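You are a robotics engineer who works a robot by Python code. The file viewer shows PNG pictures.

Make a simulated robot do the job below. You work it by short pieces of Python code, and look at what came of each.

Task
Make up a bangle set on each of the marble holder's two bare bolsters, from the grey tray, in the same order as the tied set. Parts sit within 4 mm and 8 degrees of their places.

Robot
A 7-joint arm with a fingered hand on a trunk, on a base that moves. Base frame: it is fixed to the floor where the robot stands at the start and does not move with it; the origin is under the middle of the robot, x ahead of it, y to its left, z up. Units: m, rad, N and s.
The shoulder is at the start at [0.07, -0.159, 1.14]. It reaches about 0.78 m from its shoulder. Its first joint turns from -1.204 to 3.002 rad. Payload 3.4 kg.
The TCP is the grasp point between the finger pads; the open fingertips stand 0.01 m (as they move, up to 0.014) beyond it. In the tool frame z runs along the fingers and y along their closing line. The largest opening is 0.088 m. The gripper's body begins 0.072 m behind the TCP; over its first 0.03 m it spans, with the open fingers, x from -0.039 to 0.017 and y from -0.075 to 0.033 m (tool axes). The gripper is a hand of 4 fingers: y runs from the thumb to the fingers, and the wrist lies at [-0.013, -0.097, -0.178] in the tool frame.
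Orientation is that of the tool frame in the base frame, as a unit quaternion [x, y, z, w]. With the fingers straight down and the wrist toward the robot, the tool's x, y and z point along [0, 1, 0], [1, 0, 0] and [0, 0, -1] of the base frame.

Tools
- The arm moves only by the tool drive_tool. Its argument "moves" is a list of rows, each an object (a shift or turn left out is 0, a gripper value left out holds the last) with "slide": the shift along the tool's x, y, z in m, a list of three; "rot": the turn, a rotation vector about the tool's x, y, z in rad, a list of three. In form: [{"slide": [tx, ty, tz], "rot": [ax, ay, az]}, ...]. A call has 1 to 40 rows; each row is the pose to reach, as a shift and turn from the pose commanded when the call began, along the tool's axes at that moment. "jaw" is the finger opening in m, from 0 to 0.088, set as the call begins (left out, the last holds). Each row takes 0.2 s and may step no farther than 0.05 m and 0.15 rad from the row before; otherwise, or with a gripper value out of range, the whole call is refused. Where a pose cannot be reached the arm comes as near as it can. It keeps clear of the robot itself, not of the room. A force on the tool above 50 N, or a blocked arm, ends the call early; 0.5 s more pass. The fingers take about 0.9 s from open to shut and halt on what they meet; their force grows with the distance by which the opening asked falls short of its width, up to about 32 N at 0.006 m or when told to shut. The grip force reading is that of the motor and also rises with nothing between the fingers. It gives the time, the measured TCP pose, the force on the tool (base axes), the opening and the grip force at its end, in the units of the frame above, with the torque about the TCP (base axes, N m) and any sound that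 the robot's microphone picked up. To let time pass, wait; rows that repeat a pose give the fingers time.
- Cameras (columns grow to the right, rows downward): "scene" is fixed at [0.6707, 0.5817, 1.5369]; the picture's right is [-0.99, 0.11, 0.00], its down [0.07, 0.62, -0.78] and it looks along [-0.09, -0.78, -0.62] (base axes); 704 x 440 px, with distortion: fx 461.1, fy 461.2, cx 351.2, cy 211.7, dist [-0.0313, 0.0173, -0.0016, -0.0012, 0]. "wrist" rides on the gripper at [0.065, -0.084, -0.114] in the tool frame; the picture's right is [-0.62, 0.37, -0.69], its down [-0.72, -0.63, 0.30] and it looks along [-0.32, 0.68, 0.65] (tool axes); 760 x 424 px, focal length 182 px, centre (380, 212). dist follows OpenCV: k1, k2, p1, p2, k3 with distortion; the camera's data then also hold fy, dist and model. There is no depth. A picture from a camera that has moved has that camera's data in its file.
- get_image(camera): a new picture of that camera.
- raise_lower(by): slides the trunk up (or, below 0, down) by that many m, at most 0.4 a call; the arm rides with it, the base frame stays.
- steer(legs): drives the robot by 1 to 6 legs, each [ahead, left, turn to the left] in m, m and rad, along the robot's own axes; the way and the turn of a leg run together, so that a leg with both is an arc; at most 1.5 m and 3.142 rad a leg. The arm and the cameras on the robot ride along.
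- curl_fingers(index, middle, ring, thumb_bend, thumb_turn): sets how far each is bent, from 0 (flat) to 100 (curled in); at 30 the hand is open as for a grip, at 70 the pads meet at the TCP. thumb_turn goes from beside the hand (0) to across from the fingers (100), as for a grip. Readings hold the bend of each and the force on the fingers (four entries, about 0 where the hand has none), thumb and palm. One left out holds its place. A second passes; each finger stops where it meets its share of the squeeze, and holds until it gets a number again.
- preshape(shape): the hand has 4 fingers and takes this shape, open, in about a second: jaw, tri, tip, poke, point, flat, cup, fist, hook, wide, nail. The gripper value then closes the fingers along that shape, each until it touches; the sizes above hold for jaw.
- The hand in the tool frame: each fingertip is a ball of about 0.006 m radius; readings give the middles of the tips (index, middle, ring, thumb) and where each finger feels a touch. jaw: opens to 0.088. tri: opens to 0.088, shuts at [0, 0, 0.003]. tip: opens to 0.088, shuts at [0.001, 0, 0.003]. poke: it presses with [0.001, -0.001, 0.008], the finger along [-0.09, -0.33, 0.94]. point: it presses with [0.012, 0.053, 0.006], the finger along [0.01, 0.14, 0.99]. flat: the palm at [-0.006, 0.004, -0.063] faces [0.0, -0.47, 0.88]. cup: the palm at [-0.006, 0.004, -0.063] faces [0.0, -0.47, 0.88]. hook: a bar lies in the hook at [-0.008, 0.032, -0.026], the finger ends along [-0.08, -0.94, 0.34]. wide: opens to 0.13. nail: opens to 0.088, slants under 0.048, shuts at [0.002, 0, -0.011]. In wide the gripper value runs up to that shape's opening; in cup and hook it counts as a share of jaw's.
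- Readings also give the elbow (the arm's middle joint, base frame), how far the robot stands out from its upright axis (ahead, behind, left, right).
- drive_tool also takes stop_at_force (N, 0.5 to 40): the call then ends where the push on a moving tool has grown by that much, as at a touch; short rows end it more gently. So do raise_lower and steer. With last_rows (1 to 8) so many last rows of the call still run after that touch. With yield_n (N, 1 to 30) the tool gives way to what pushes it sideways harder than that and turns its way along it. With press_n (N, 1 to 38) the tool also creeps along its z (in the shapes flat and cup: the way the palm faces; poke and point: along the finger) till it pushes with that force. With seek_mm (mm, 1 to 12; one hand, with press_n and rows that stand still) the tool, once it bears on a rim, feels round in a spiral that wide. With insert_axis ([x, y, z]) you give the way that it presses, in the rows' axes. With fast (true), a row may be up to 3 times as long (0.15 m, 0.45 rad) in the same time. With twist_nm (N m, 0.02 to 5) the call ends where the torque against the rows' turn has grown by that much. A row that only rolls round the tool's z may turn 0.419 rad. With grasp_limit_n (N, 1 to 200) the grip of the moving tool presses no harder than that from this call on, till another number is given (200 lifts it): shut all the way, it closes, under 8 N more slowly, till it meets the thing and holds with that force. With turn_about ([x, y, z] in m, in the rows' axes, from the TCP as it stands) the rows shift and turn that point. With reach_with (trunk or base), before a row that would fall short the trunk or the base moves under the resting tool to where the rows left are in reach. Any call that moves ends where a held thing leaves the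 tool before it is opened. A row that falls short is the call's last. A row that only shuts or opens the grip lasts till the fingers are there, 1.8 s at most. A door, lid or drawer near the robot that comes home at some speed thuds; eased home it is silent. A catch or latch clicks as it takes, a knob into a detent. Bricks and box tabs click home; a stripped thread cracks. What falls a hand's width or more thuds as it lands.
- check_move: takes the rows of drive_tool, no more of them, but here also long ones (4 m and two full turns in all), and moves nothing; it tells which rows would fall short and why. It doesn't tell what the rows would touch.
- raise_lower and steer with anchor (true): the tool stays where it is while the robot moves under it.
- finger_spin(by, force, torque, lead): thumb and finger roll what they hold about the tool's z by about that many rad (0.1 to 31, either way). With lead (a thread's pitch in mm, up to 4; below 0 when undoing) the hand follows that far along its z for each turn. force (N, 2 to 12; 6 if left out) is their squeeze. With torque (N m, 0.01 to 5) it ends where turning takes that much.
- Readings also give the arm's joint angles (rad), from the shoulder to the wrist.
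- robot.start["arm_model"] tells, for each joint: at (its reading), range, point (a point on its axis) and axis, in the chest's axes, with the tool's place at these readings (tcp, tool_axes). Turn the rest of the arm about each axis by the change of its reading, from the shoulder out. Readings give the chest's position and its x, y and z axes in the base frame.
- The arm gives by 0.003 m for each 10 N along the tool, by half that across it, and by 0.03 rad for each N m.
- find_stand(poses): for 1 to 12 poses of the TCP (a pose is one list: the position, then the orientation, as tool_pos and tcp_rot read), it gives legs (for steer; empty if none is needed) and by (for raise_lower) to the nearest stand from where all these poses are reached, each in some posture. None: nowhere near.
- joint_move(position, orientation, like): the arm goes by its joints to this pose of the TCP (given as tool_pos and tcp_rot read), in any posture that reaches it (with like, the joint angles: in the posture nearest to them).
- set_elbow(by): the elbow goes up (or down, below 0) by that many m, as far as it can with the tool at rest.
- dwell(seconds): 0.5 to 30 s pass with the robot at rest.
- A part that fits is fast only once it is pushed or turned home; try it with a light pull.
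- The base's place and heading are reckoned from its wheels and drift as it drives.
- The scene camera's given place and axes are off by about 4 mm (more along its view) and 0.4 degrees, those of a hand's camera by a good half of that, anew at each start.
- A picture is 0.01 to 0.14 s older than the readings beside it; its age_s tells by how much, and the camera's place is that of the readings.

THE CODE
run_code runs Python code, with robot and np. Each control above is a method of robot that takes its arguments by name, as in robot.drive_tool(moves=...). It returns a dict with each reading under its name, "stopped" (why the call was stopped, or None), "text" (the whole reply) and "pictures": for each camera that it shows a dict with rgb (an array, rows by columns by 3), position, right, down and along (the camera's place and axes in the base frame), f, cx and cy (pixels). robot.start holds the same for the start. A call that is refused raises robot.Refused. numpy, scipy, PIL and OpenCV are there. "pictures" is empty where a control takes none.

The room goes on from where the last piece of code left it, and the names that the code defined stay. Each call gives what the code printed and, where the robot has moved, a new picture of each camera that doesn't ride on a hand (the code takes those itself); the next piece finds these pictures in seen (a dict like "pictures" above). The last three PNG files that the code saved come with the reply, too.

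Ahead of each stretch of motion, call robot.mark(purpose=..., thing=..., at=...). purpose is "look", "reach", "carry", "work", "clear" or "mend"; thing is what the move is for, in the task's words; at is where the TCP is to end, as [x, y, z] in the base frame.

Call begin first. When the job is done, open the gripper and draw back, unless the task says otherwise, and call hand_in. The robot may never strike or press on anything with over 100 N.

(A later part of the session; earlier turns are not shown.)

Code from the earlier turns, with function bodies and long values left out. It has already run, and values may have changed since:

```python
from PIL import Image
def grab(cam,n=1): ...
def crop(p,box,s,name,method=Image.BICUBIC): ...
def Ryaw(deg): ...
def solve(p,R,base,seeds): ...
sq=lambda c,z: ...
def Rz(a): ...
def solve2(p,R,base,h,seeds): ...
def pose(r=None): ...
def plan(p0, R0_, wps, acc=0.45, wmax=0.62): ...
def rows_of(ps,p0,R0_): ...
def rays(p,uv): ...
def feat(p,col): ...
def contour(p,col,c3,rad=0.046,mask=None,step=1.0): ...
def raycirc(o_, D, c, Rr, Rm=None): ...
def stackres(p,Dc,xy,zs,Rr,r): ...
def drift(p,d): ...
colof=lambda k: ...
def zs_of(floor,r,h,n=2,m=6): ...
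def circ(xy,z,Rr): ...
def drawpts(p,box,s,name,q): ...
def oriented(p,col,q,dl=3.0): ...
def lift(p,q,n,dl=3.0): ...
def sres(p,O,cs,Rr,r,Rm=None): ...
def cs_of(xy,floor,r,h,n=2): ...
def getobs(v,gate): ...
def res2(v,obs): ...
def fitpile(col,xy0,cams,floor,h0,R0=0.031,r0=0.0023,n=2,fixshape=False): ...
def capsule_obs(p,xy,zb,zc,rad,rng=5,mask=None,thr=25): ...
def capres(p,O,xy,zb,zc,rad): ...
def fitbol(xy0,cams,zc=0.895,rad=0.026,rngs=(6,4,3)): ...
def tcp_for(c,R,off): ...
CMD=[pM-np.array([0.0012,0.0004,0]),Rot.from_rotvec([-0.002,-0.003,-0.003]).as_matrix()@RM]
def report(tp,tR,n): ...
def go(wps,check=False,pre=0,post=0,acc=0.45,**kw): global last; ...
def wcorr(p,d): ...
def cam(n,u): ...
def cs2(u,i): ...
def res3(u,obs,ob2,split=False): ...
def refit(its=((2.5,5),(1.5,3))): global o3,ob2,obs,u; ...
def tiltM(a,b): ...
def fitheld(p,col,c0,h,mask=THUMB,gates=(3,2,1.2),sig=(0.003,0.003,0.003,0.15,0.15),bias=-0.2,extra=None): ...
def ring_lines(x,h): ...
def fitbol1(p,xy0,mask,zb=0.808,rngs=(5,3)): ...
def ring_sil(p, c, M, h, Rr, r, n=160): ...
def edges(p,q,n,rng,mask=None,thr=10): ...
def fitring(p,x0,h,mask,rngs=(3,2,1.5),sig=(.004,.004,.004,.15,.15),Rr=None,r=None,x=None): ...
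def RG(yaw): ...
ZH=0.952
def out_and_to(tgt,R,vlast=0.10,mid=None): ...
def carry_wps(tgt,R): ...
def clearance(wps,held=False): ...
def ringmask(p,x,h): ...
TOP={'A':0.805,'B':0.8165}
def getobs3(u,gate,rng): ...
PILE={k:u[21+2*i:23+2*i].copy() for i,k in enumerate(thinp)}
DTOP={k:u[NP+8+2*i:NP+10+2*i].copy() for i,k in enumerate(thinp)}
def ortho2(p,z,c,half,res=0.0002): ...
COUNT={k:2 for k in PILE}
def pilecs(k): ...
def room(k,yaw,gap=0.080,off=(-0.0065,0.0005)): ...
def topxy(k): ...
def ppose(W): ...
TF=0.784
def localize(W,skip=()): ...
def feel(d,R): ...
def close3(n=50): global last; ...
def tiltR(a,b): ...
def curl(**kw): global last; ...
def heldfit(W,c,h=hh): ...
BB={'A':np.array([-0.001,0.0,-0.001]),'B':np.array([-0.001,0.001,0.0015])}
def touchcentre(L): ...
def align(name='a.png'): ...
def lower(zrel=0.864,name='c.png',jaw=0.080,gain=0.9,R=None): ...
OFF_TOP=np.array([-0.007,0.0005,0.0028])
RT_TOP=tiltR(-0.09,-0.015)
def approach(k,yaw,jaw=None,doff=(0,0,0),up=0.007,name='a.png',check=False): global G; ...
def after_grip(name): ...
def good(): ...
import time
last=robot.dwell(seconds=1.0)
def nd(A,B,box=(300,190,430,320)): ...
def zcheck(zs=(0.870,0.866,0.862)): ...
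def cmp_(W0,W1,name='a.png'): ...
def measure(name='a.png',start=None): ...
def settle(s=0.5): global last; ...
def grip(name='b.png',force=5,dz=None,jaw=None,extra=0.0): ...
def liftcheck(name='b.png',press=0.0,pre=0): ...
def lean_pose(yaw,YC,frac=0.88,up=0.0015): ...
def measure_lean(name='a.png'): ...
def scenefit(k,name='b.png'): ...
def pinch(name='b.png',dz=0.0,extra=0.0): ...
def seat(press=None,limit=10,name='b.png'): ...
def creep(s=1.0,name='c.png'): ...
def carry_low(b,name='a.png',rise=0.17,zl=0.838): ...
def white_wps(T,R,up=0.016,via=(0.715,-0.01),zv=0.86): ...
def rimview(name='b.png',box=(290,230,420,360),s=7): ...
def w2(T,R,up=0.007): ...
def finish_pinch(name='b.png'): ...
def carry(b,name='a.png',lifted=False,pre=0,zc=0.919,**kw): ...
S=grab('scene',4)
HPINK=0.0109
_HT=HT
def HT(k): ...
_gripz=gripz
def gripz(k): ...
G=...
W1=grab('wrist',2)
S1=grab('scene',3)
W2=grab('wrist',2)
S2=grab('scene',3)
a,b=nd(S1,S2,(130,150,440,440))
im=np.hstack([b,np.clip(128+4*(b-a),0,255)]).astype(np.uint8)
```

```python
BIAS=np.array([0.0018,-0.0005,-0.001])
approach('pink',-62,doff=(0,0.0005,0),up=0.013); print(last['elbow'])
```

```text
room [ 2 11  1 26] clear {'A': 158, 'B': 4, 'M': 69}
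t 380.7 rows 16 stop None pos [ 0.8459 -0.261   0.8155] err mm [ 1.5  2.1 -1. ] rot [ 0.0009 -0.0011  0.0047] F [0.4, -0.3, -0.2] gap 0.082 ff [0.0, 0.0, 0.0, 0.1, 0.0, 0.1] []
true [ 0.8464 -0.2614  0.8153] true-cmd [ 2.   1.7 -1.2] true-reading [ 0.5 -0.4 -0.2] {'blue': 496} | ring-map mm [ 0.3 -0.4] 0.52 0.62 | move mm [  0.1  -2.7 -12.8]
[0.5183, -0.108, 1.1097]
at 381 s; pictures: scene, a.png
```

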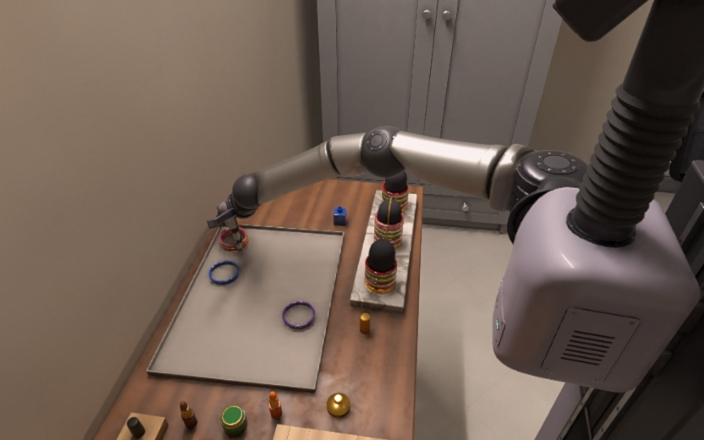

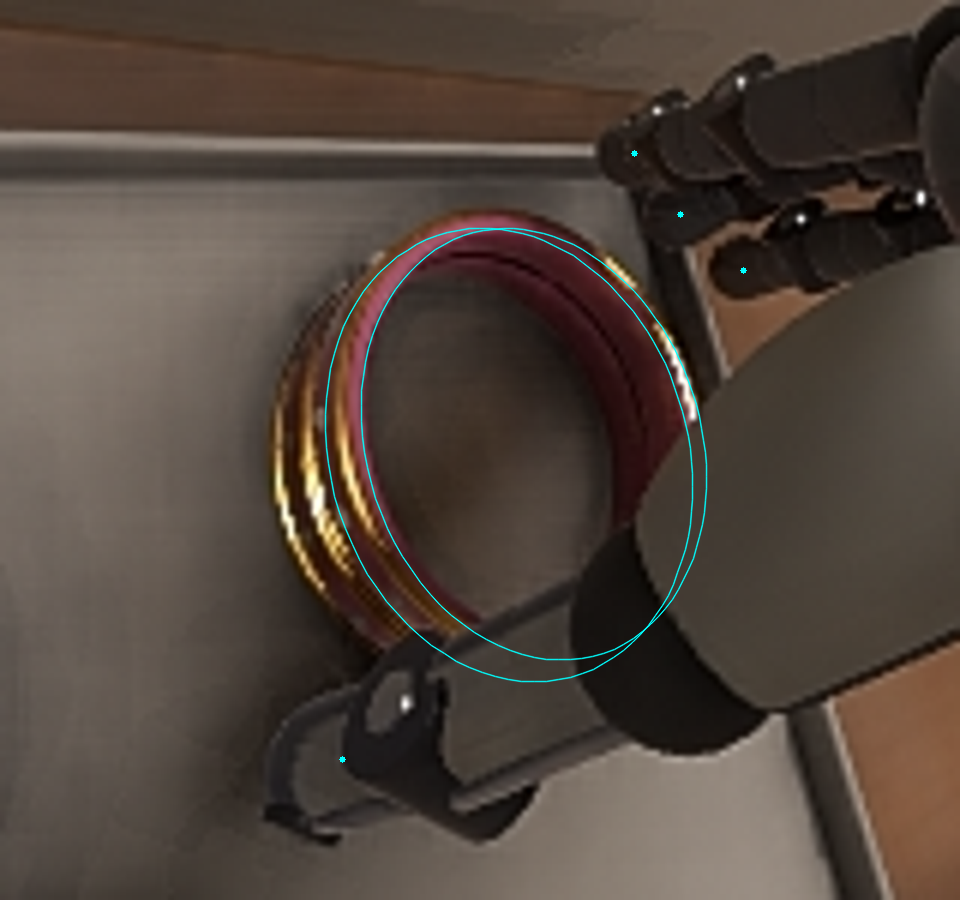

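```python
d=G['d']
go([(CMD[0]+[d[0],d[1],d[2]*0.3],CMD[1],0.03,0.002),(CMD[0]+d+[0,0,0.0002],CMD[1],0.025,0)],jaw=0.078); print(last['fingertips'])
if max(last['finger forces'])<0.6:
    go([],pre=1,jaw=0.0,grasp_limit_n=6); print(last['fingertips'],last['finger_force'])
    G['Wg']=grab('wrist',2); crop(G['Wg'],(290,180,440,330),6,'b.png')
    print([None if t is None else round(1000*(t[2]-f[2]),1) for t,f in zip(last['touch'],last['fingertips'])],touchcentre(last))
else: crop(grab('wrist',2),(290,180,440,330),6,'b.png')
```

```text
t 384.0 rows 3 stop None pos [ 0.8466 -0.265   0.8031] err mm [ 2.1  0.8 -0.8] rot [ 0.0028 -0.0007  0.0048] F [-0.2, 0.4, -0.2] gap 0.0789 ff [0.0, 0.0, 0.0, 0.1, 0.0, 0.0] []
[[0.0052, 0.0444, 0.004], [-0.0089, 0.0451, 0.0033], [-0.0233, 0.0443, 0.0001], [0.001, -0.0449, 0.0028]]
t 385.4 rows 1 stop None pos [ 0.8467 -0.2649  0.8036] err mm [ 2.2  0.9 -0.3] rot [ 0.0009 -0.0011  0.0047] F [-0.2, 0.4, 1.0] gap 0.0681 ff [0.0, 3.7, 0.2, 0.1, 3.9, 0.1] [('mean force', [0.04, -0.08, 0.1]), ('touch', [None, [-0.0093, 0.0345, 0.003], None, [-0.0005, -0.0311, 0.0035]])]
[[0.0049, 0.0414, 0.0051], [-0.009, 0.0393, 0.003], [-0.0231, 0.0355, -0.0004], [0.0004, -0.0358, 0.0033]] 6.3
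[None, 0.0, None, 0.2] [-0.0068  0.0014]
at 385 s; pictures: scene, b.png
```

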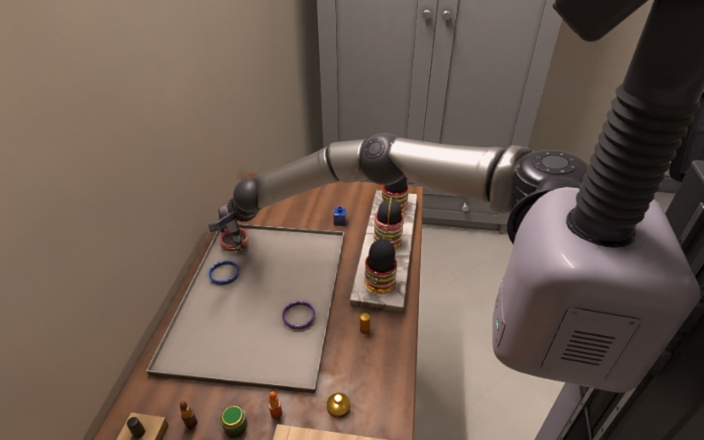

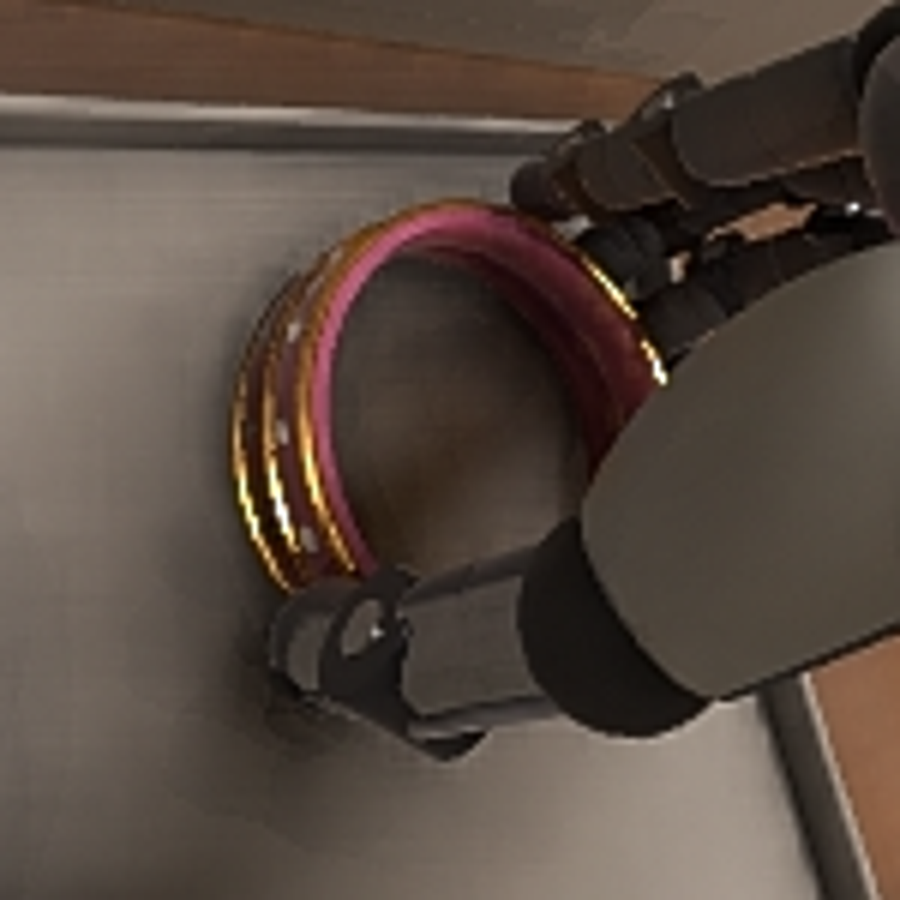

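```python
u=np.array([np.cos(np.radians(122)),np.sin(np.radians(122)),0]); p0=CMD[0].copy()
robot.mark(purpose='carry',thing='pink bangle, out of the tray corner',at=[float(a) for a in p0+0.025*u])
go([(p0+0.025*u+[0,0,-0.0004],CMD[1],0.025,0)],stop_at_force=5,jaw=0.0,grasp_limit_n=8); print(last['fingertips'])
W=grab('wrist',2); crop(W,(290,180,440,330),6,'b.png')
print([None if t is None else round(1000*(t[2]-f[2]),1) for t,f in zip(last['touch'],last['fingertips'])],touchcentre(last))
```

```text
t 387.1 rows 6 stop None pos [ 0.8326 -0.2457  0.8035] err mm [ 1.3 -1.1  0. ] rot [-0.001  -0.0016  0.0046] F [0.6, -1.5, 0.4] gap 0.066 ff [0.1, 6.1, 0.7, 0.1, 5.1, 0.0] [('touch', [None, [-0.0084, 0.0357, 0.0048], [-0.0224, 0.0317, 0.0001], [-0.0012, -0.0303, 0.003]])]
[[0.0042, 0.0393, 0.0051], [-0.009, 0.0393, 0.003], [-0.0231, 0.0355, -0.0004], [0.0005, -0.0349, 0.0028]]
[None, 1.8, 0.5, 0.2] [-0.007   0.0025]
at 387 s; pictures: scene, b.png
```

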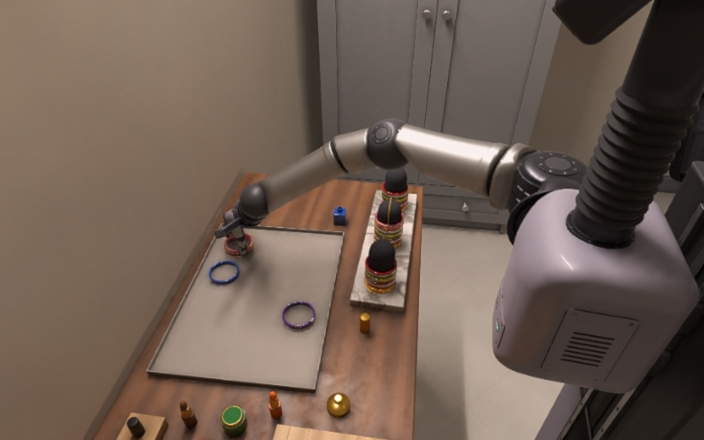

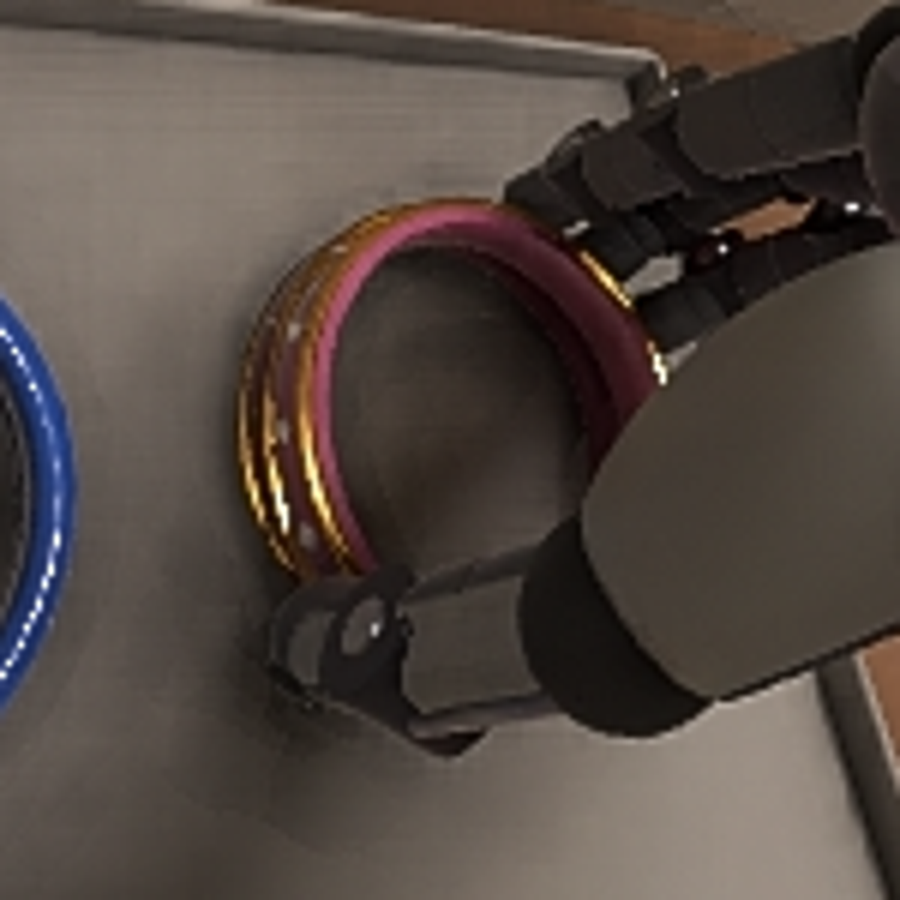

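```python
G['c']=np.array([-0.0075,0.0018,0.0015]); BB['B']=np.array([0.002,-0.0025,-0.003])
ok=carry('B',zc=0.921)
```

```text
clear {'A': 162, 'B': 5, 'M': 58}
t 391.6 rows 15 stop None pos [ 0.4388 -0.3315  0.9231] err mm [ 0.1 -3.6 -3. ] rot [ 0.0034 -0.0077  0.008 ] F [-0.2, 0.1, -0.5] gap 0.0659 ff [0.0, 4.6, 0.6, 0.1, 5.2, 0.0] [('touch', [None, [-0.0078, 0.0351, 0.0031], [-0.0217, 0.0326, 0.0001], [-0.0009, -0.0309, 0.0024]])]
ring tool [-0.0076  0.0017  0.0044] tilt [-0.01 -0.02] touch c [-0.0082  0.0019] fit 0.18 0.76 | bolster [ 0.4389 -0.3393  0.8918] 18 | bolster-ring mm [0.6 0.9] bias [ 1.2 -3.6 -3.2]
at 392 s; pictures: scene, a.png
```

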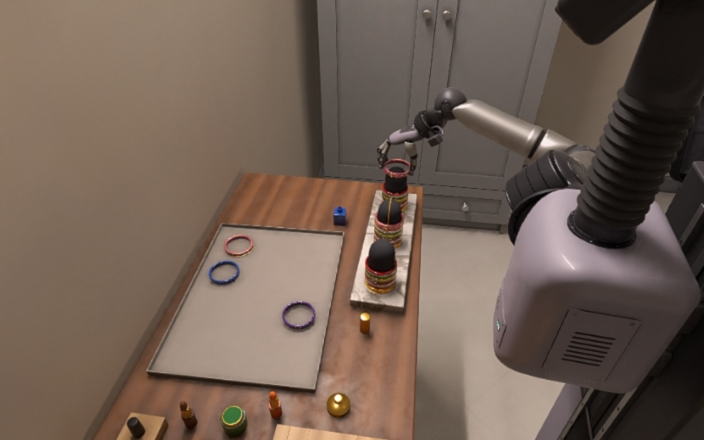

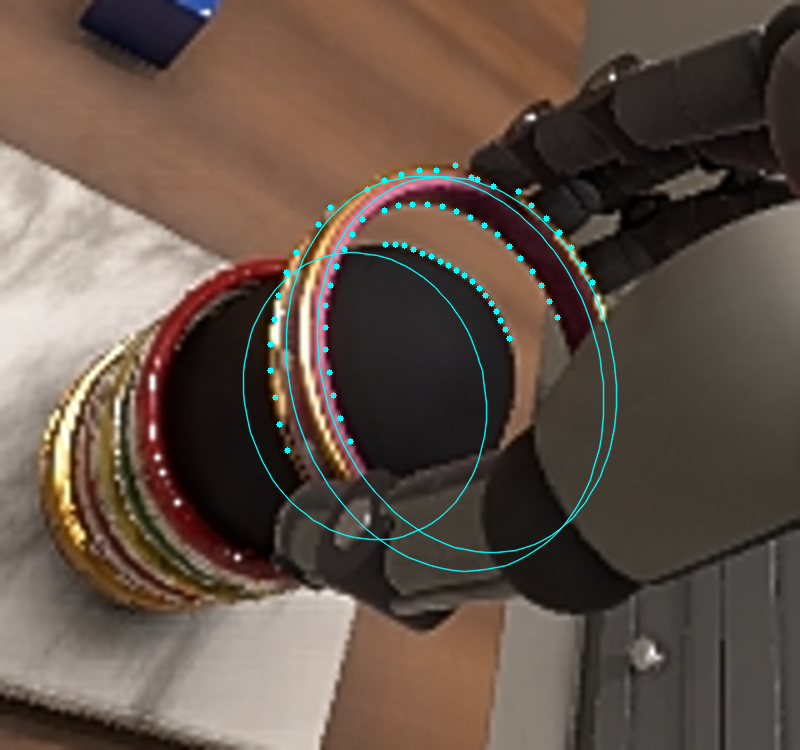

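```python
print(lower(0.877,jaw=0.080,gain=0.8)); print(TOP)
PILE['pink']=np.array([0.829,-0.249]); xy=scenefit('pink'); PILE['pink']=xy.copy()
for y in (-62,-50,-40,-30,-15,0): print(y,room('pink',y,0.080,OFF_TOP[:2]))
```

```text
t 393.1 rows 5 stop None pos [ 0.4426 -0.3309  0.8772] err mm [ 3.4 -3.8 -3. ] rot [ 0.0024 -0.0061  0.0107] F [-0.1, -0.1, 1.0] gap 0.0659 ff [0.0, 4.8, 0.9, 0.0, 5.6, 0.1] [('touch', [None, [-0.0073, 0.0347, 0.0033], [-0.0219, 0.0313, -0.0003], [-0.0011, -0.0315, 0.0032]])]
low: bolster-ring mm [-1.6 -0.4] 0 z 0.8774
t 394.3 rows 1 stop None pos [ 0.443  -0.3308  0.877 ] err mm [ 3.8 -3.7 -3.2] rot [ 0.0024 -0.0061  0.0107] F [0.1, 0.2, -0.4] gap 0.0802 ff [0.0, 0.0, 0.0, 0.0, 0.0, 0.1] [('mean force', [-0.09, -0.44, 0.11])]
True
{'A': 0.8653, 'B': 0.8762}
pink [ 0.8288 -0.2483] vs map mm [-0.2  0.7] 0.77 0.46
-62 [18 27 17 18]
-50 [13 21 22 28]
-40 [11 17 23 37]
-30 [10 14 18 45]
-15 [11 11 12 57]
0 [15 12  9 59]
at 394 s; pictures: scene, c.png
```

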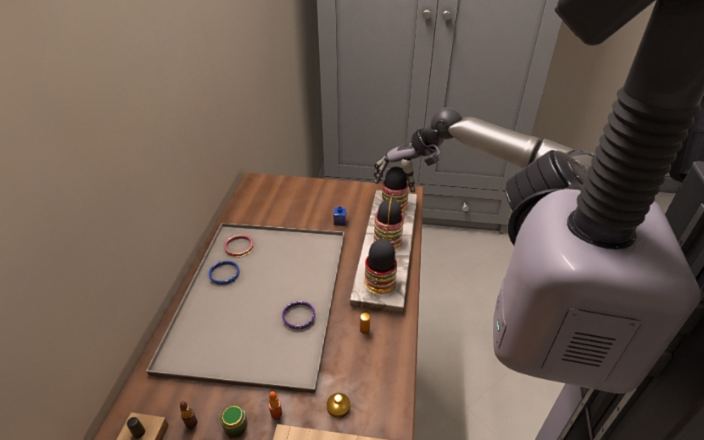

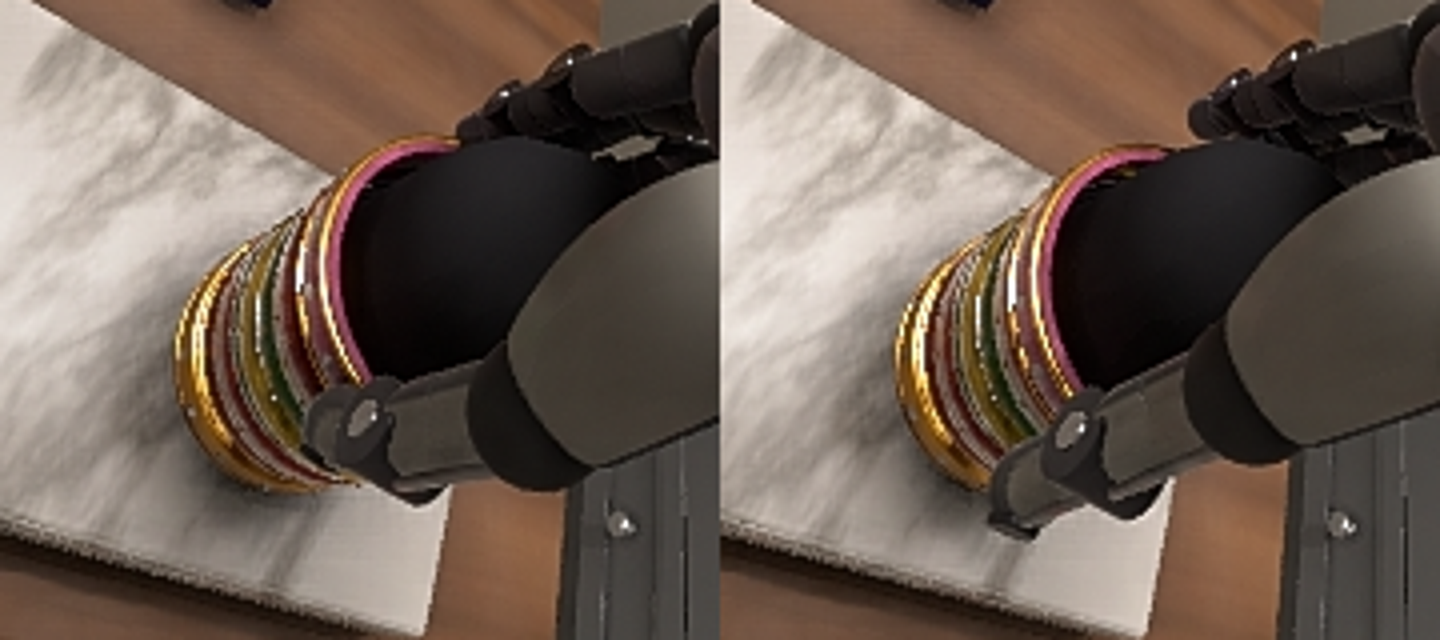

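```python
def gripz(k): return (TF+HPINK+0.0042 if COUNT[k]==2 else TF+0.0087) if k=='pink' else _gripz(k)
DTOP['pink']=np.zeros(2); BIAS=np.array([0.002,0.0,-0.0008])
R=Ryaw(-38)@RT_TOP; T=tcp_for([*PILE['pink'],gripz('pink')],R,OFF_TOP); WP=out_and_to(T+[0,0,0.01]-BIAS,R,0.07)+[(T-BIAS,R,0.05,0)]
txt=robot.check_move(moves=rows_of(plan(CMD[0],CMD[1],WP),CMD[0],CMD[1]))['text']; print(txt)
if txt.startswith('every row'): approach('pink',-38,up=0.010)
```

```text
every row is in reach
fingertips at the last pose, as now bent (base frame): [[0.871, -0.266, 0.793], [0.863, -0.278, 0.793], [0.854, -0.289, 0.795], [0.796, -0.214, 0.792]]
room [10 16 22 38] clear {'A': 163, 'B': 7, 'M': 58}
t 398.7 rows 16 stop None pos [ 0.8331 -0.241   0.8063] err mm [ 2.6  1.6 -0.6] rot [ 0.0054 -0.0072  0.0089] F [-0.5, -0.5, -0.4] gap 0.0806 ff [0.1, 0.1, 0.0, 0.0, 0.0, 0.1] []
true [ 0.8342 -0.2417  0.8063] true-cmd [ 3.7  0.9 -0.6] true-reading [ 1.1 -0.7  0. ] {'blue': 372} | ring-map mm [ 0.5 -1.7] 0.32 0.86 | move mm [ -1.2  -2.7 -10.2]
at 399 s; pictures: scene, a.png
```

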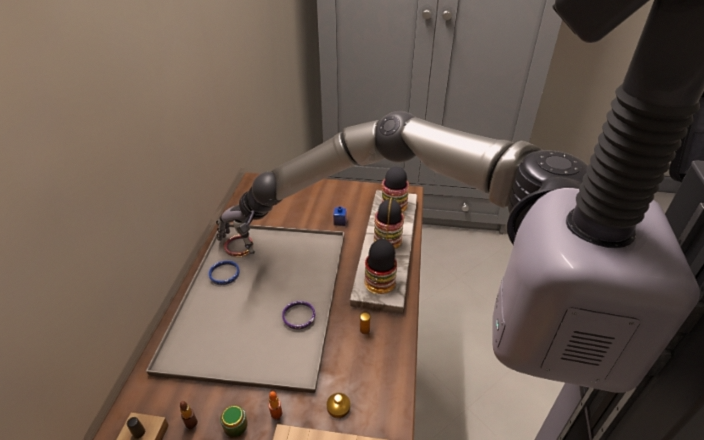

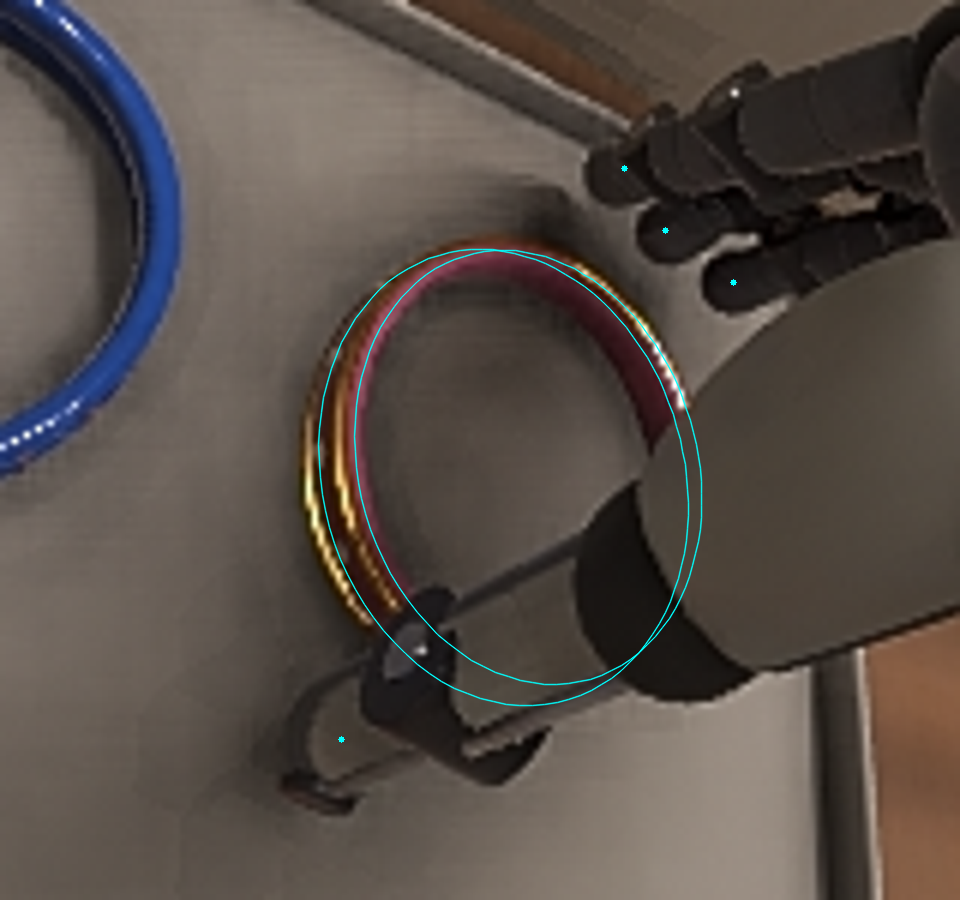

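```python
d=G['d']
go([(CMD[0]+[d[0],d[1],d[2]*0.3],CMD[1],0.03,0.002),(CMD[0]+d,CMD[1],0.025,0)]); print(last['fingertips'])
measure(start=G['xy'])
if max(last['finger forces'])<0.5 and G['d'][2]>-0.0011:
    go([],pre=1,jaw=0.0,grasp_limit_n=7.5); print(last['fingertips'],last['finger_force'])
    if touchcentre(last) is not None: after_grip('b.png')
```

```text
t 399.8 rows 3 stop None pos [ 0.8306 -0.2459  0.7961] err mm [ 1.3 -0.6 -0.6] rot [ 0.0037 -0.0037  0.009 ] F [-0.2, 0.7, -0.2] gap 0.0806 ff [0.0, 0.0, 0.1, 0.0, 0.1, 0.0] []
[[0.0045, 0.0468, 0.0027], [-0.0089, 0.046, 0.0039], [-0.0234, 0.0462, 0.0], [-0.0002, -0.0477, 0.0029]]
true [ 0.8318 -0.2454  0.7964] true-cmd [ 2.5 -0.1 -0.3] true-reading [1.2 0.5 0.3] {'blue': 400} | ring-map mm [ 0.6 -1.8] 0.23 0.86 | move mm [ 1.3  1.  -0.3]
t 401.3 rows 1 stop None pos [ 0.8306 -0.246   0.7962] err mm [ 1.3 -0.7 -0.5] rot [ 0.0064 -0.0046  0.0091] F [-0.5, 0.1, -0.5] gap 0.0648 ff [0.4, 0.0, 0.2, 0.1, 0.7, 0.0] [('mean force', [-0.19, 0.1, -0.18]), ('touch', [[0.0031, 0.0297, 0.0027], None, None, [-0.0016, -0.0349, 0.0019]])]
[[0.0044, 0.0348, 0.0041], [-0.0094, 0.0373, 0.0024], [-0.0228, 0.0333, -0.0001], [-0.0003, -0.0402, 0.0032]] 6.9
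true [ 0.8318 -0.2456  0.7964] tip centres above floor mm [ 9.3  9.7 10.9  8.6] contact below centre mm [-1.2, None, None, -1.3] ring in tool [-0.0058 -0.0025  0.0046]
at 401 s; pictures: scene, a.png, b.png
```

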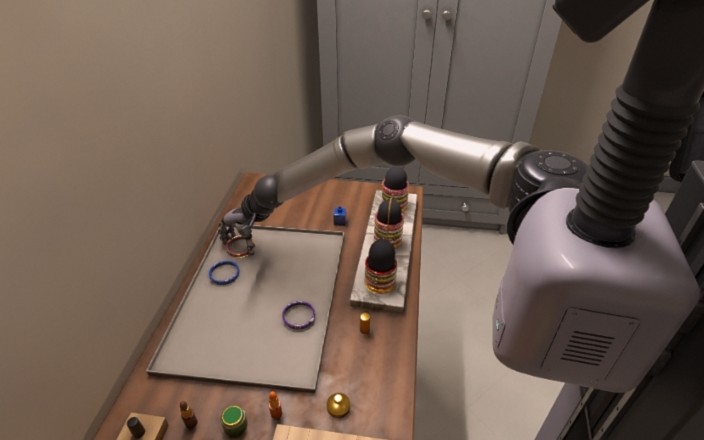

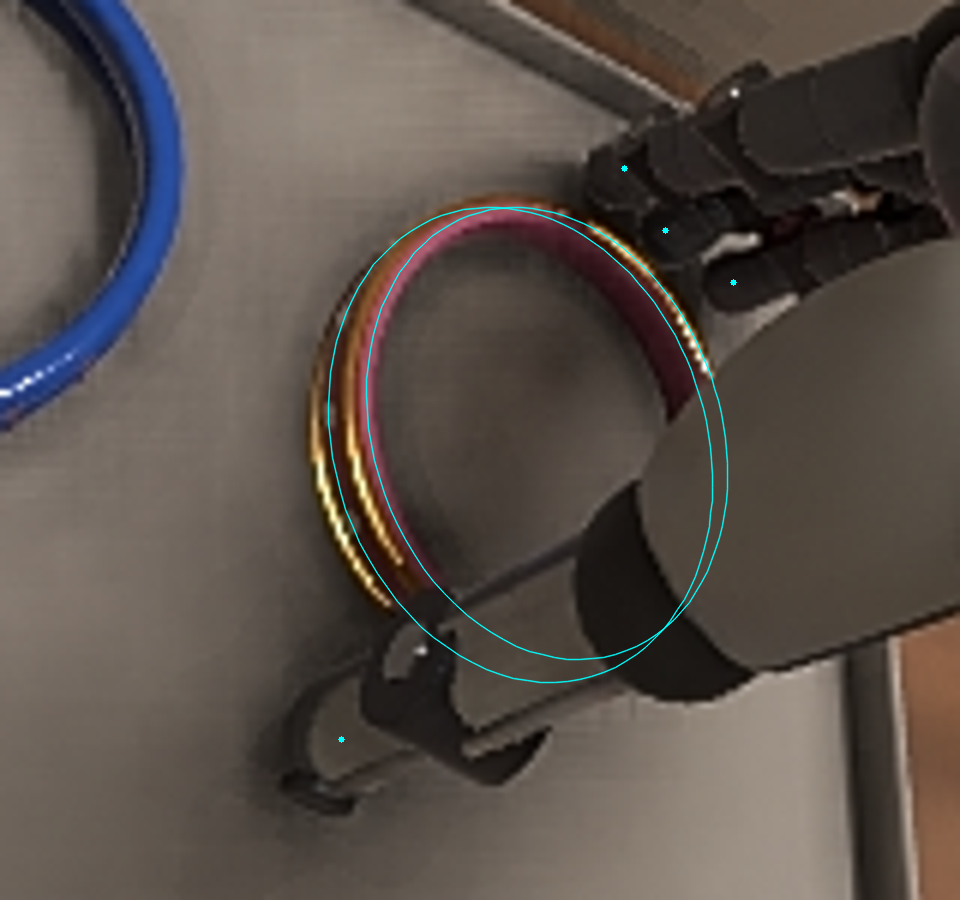

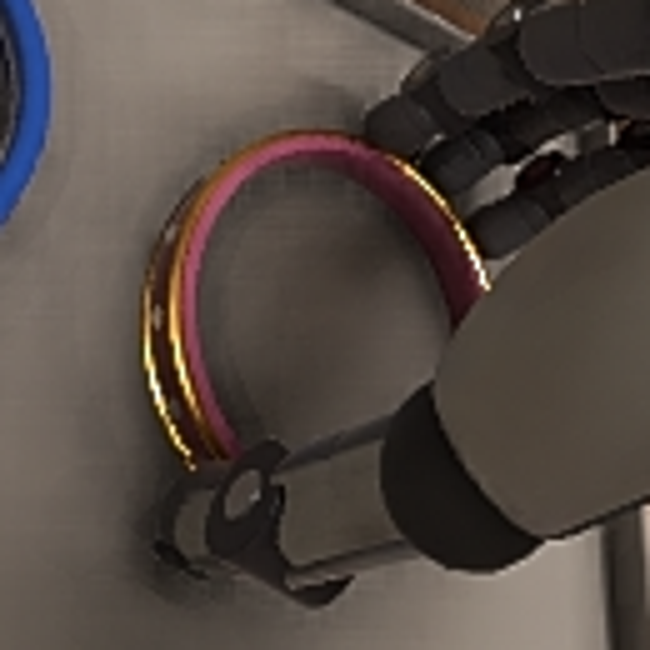

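```python
p0=CMD[0].copy(); robot.mark(purpose='carry',thing='pink bangle from the tray',at=[float(a) for a in p0+[0,0,0.012]])
go([(p0+[0,0,0.004],CMD[1],0.02,0.001),(p0+[0,0,0.012],CMD[1],0.035,0)],acc=0.3,pre=2); print(last['fingertips'])
bl=[None if t is None else round(1000*(t[2]-f[2]),1) for t,f in zip(last.get('touch') or [None]*4,last['fingertips'])]; print(bl); tc=touchcentre(last)
if not last['stopped'] and last['finger forces'][4]>3 and sum(b is not None for b in bl)>=3 and max(b for b in bl if b is not None)<1.8:
    G['c']=np.array([tc[0],tc[1]-0.0005,0.006]); BB['A']=np.array([-0.0006,-0.0027,-0.0018])
    ok=carry('A',lifted=True,zc=0.921)
else: crop(grab('wrist',2),(290,180,440,330),6,'b.png')
```

```text
t 403.0 rows 5 stop None pos [ 0.8314 -0.2463  0.807 ] err mm [ 2.1 -1.  -1.7] rot [ 0.0047 -0.0054  0.0072] F [1.1, -0.4, -0.1] gap 0.0621 ff [3.6, 1.3, 1.2, 0.1, 5.9, 0.1] [('touch', [[0.0029, 0.0297, 0.0026], [-0.0091, 0.0317, 0.0028], [-0.0208, 0.0293, -0.0002], [0.0006, -0.0336, 0.0038]])]
[[0.0052, 0.0342, 0.0038], [-0.0101, 0.0358, 0.0031], [-0.0232, 0.0328, -0.0003], [0.0011, -0.0382, 0.0026]]
[-1.2, -0.3, 0.1, 1.2]
clear {'A': 7, 'B': 207, 'M': 80}
t 407.1 rows 14 stop None pos [ 0.5188 -0.0737  0.9274] err mm [ 0.1 -2.6 -2.1] rot [ 0.0031 -0.0012  0.0077] F [0.0, 0.2, -0.3] gap 0.0633 ff [3.6, 1.3, 1.1, 0.0, 5.8, 0.0] [('touch', [[0.0033, 0.0291, 0.0032], [-0.0086, 0.0319, 0.003], [-0.0219, 0.0287, -0.0005], [0.0005, -0.034, 0.0032]])]
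ring tool [-0.0066 -0.0014  0.0069] tilt [ 0.04 -0.03] touch c [-0.0081 -0.0016] fit 0.19 0.83 | bolster [ 0.519  -0.0811  0.8916] 19 | bolster-ring mm [-0.8 -2.3] bias [ 0.3 -1.9 -2.4]
at 407 s; pictures: scene, a.png
```

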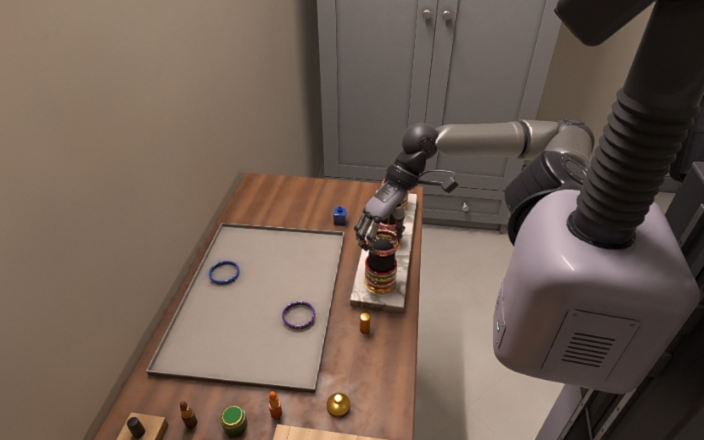

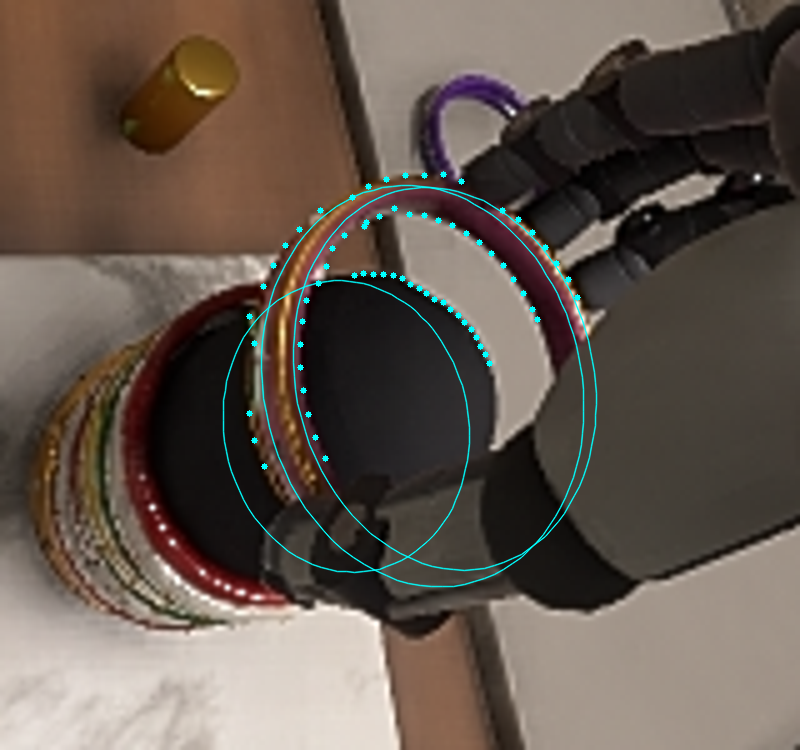

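```python
print(lower(0.8805,jaw=0.084,gain=0.75)); print(TOP,COUNT)
p=CMD[0]; R=Ryaw(10)
WP=[([*p[:2],ZH+0.002],CMD[1],0.14,0.02),([0.665,-0.135,0.985],R,0.2,0)]
print(clearance(WP)); go(WP,check=True)
```

```text
t 408.5 rows 5 stop None pos [ 0.5175 -0.076   0.8815] err mm [-0.6 -3.2 -1.4] rot [ 0.003  -0.0011  0.006 ] F [-0.1, -0.3, 0.3] gap 0.0622 ff [3.1, 1.2, 2.0, 0.0, 5.7, 0.0] [('touch', [[0.0036, 0.0302, 0.0027], [-0.0088, 0.0307, 0.0027], [-0.0208, 0.0284, 0.0002], [0.0007, -0.0341, 0.0031]])]
low: bolster-ring mm [0.2 0.6] 0 z 0.8809
t 413.7 rows 1 stop None pos [ 0.5175 -0.076   0.8814] err mm [-0.6 -3.2 -1.5] rot [ 0.0038 -0.0039  0.0076] F [0.2, 0.2, 0.5] gap 0.0798 ff [0.0, 0.0, 0.0, 0.1, 0.0, 0.0] [('mean force', [0.03, 0.15, 0.12])]
True
{'A': 0.8762, 'B': 0.8762} {'green1': 0, 'red1': 0, 'red2': 0, 'blue': 2, 'purple': 2, 'red3': 0, 'green2': 0, 'yellow': 0, 'white1': 0, 'white2': 0, 'pink': 0, 'gold': 0}
{'A': 10, 'B': 185, 'M': 79}
9 every row is in reach
fingertips at the last pose, as now bent (base frame): [[0.711, -0.122, 0.981], [0.714, -0.138, 0.981], [0.717, -0.15, 0.984], [0.618, -0.145, 0.981]]
at 414 s; pictures: scene, c.png
```

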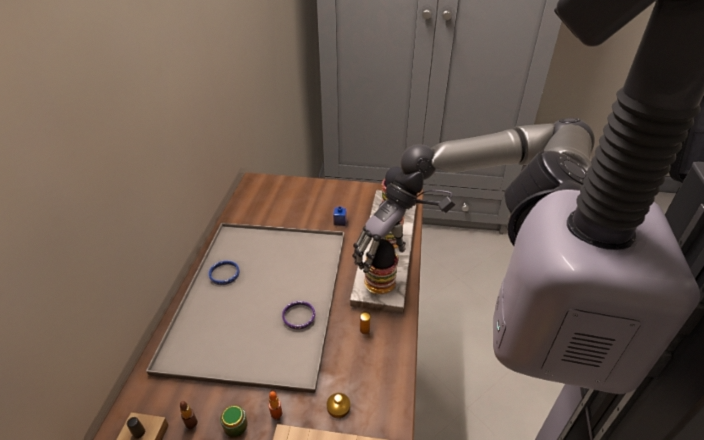

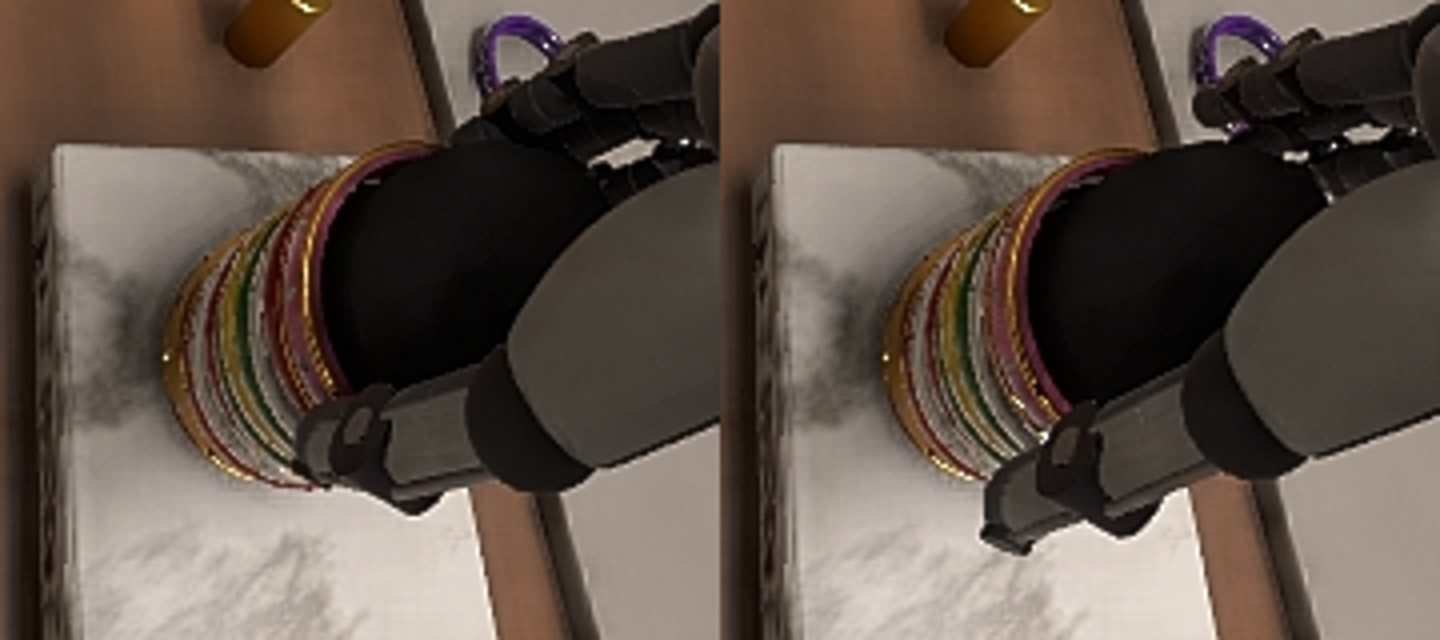

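```python
p=CMD[0]; WP=[([*p[:2],ZH+0.002],CMD[1],0.14,0.02),([0.675,-0.125,0.985],CMD[1],0.2,0)]
robot.mark(purpose='clear',thing='both bangle sets on the marble holder',at=[0.675,-0.125,0.985])
go(WP)
S=grab('scene',8); W=grab('wrist',4)
def brighten(a,g=0.75): return (255*(a/255.)**g).astype(np.uint8)
ims=[Image.fromarray(brighten(S['rgb'][y0:y0+64,x0:x0+48])).resize((528,704),Image.LANCZOS) for x0,y0 in ((357,234),(365,191),(372,160))]
Image.fromarray(np.hstack([np.array(i) for i in ims])).save('a.png')
Image.fromarray(W['rgb']).resize((1520,848),Image.BICUBIC).save('b.png')
Image.fromarray(S['rgb']).resize((1408,880),Image.BICUBIC).save('c.png')
```

```text
t 416.8 rows 9 stop None pos [ 0.6741 -0.1267  0.9831] err mm [-0.9 -1.7 -1.9] rot [ 0.0031 -0.0012  0.0077] F [-1.1, 0.3, 1.3] gap 0.0798 ff [0.0, 0.0, 0.0, 0.1, 0.0, 0.1] []
at 417 s; pictures: scene, a.png, b.png, c.png
```

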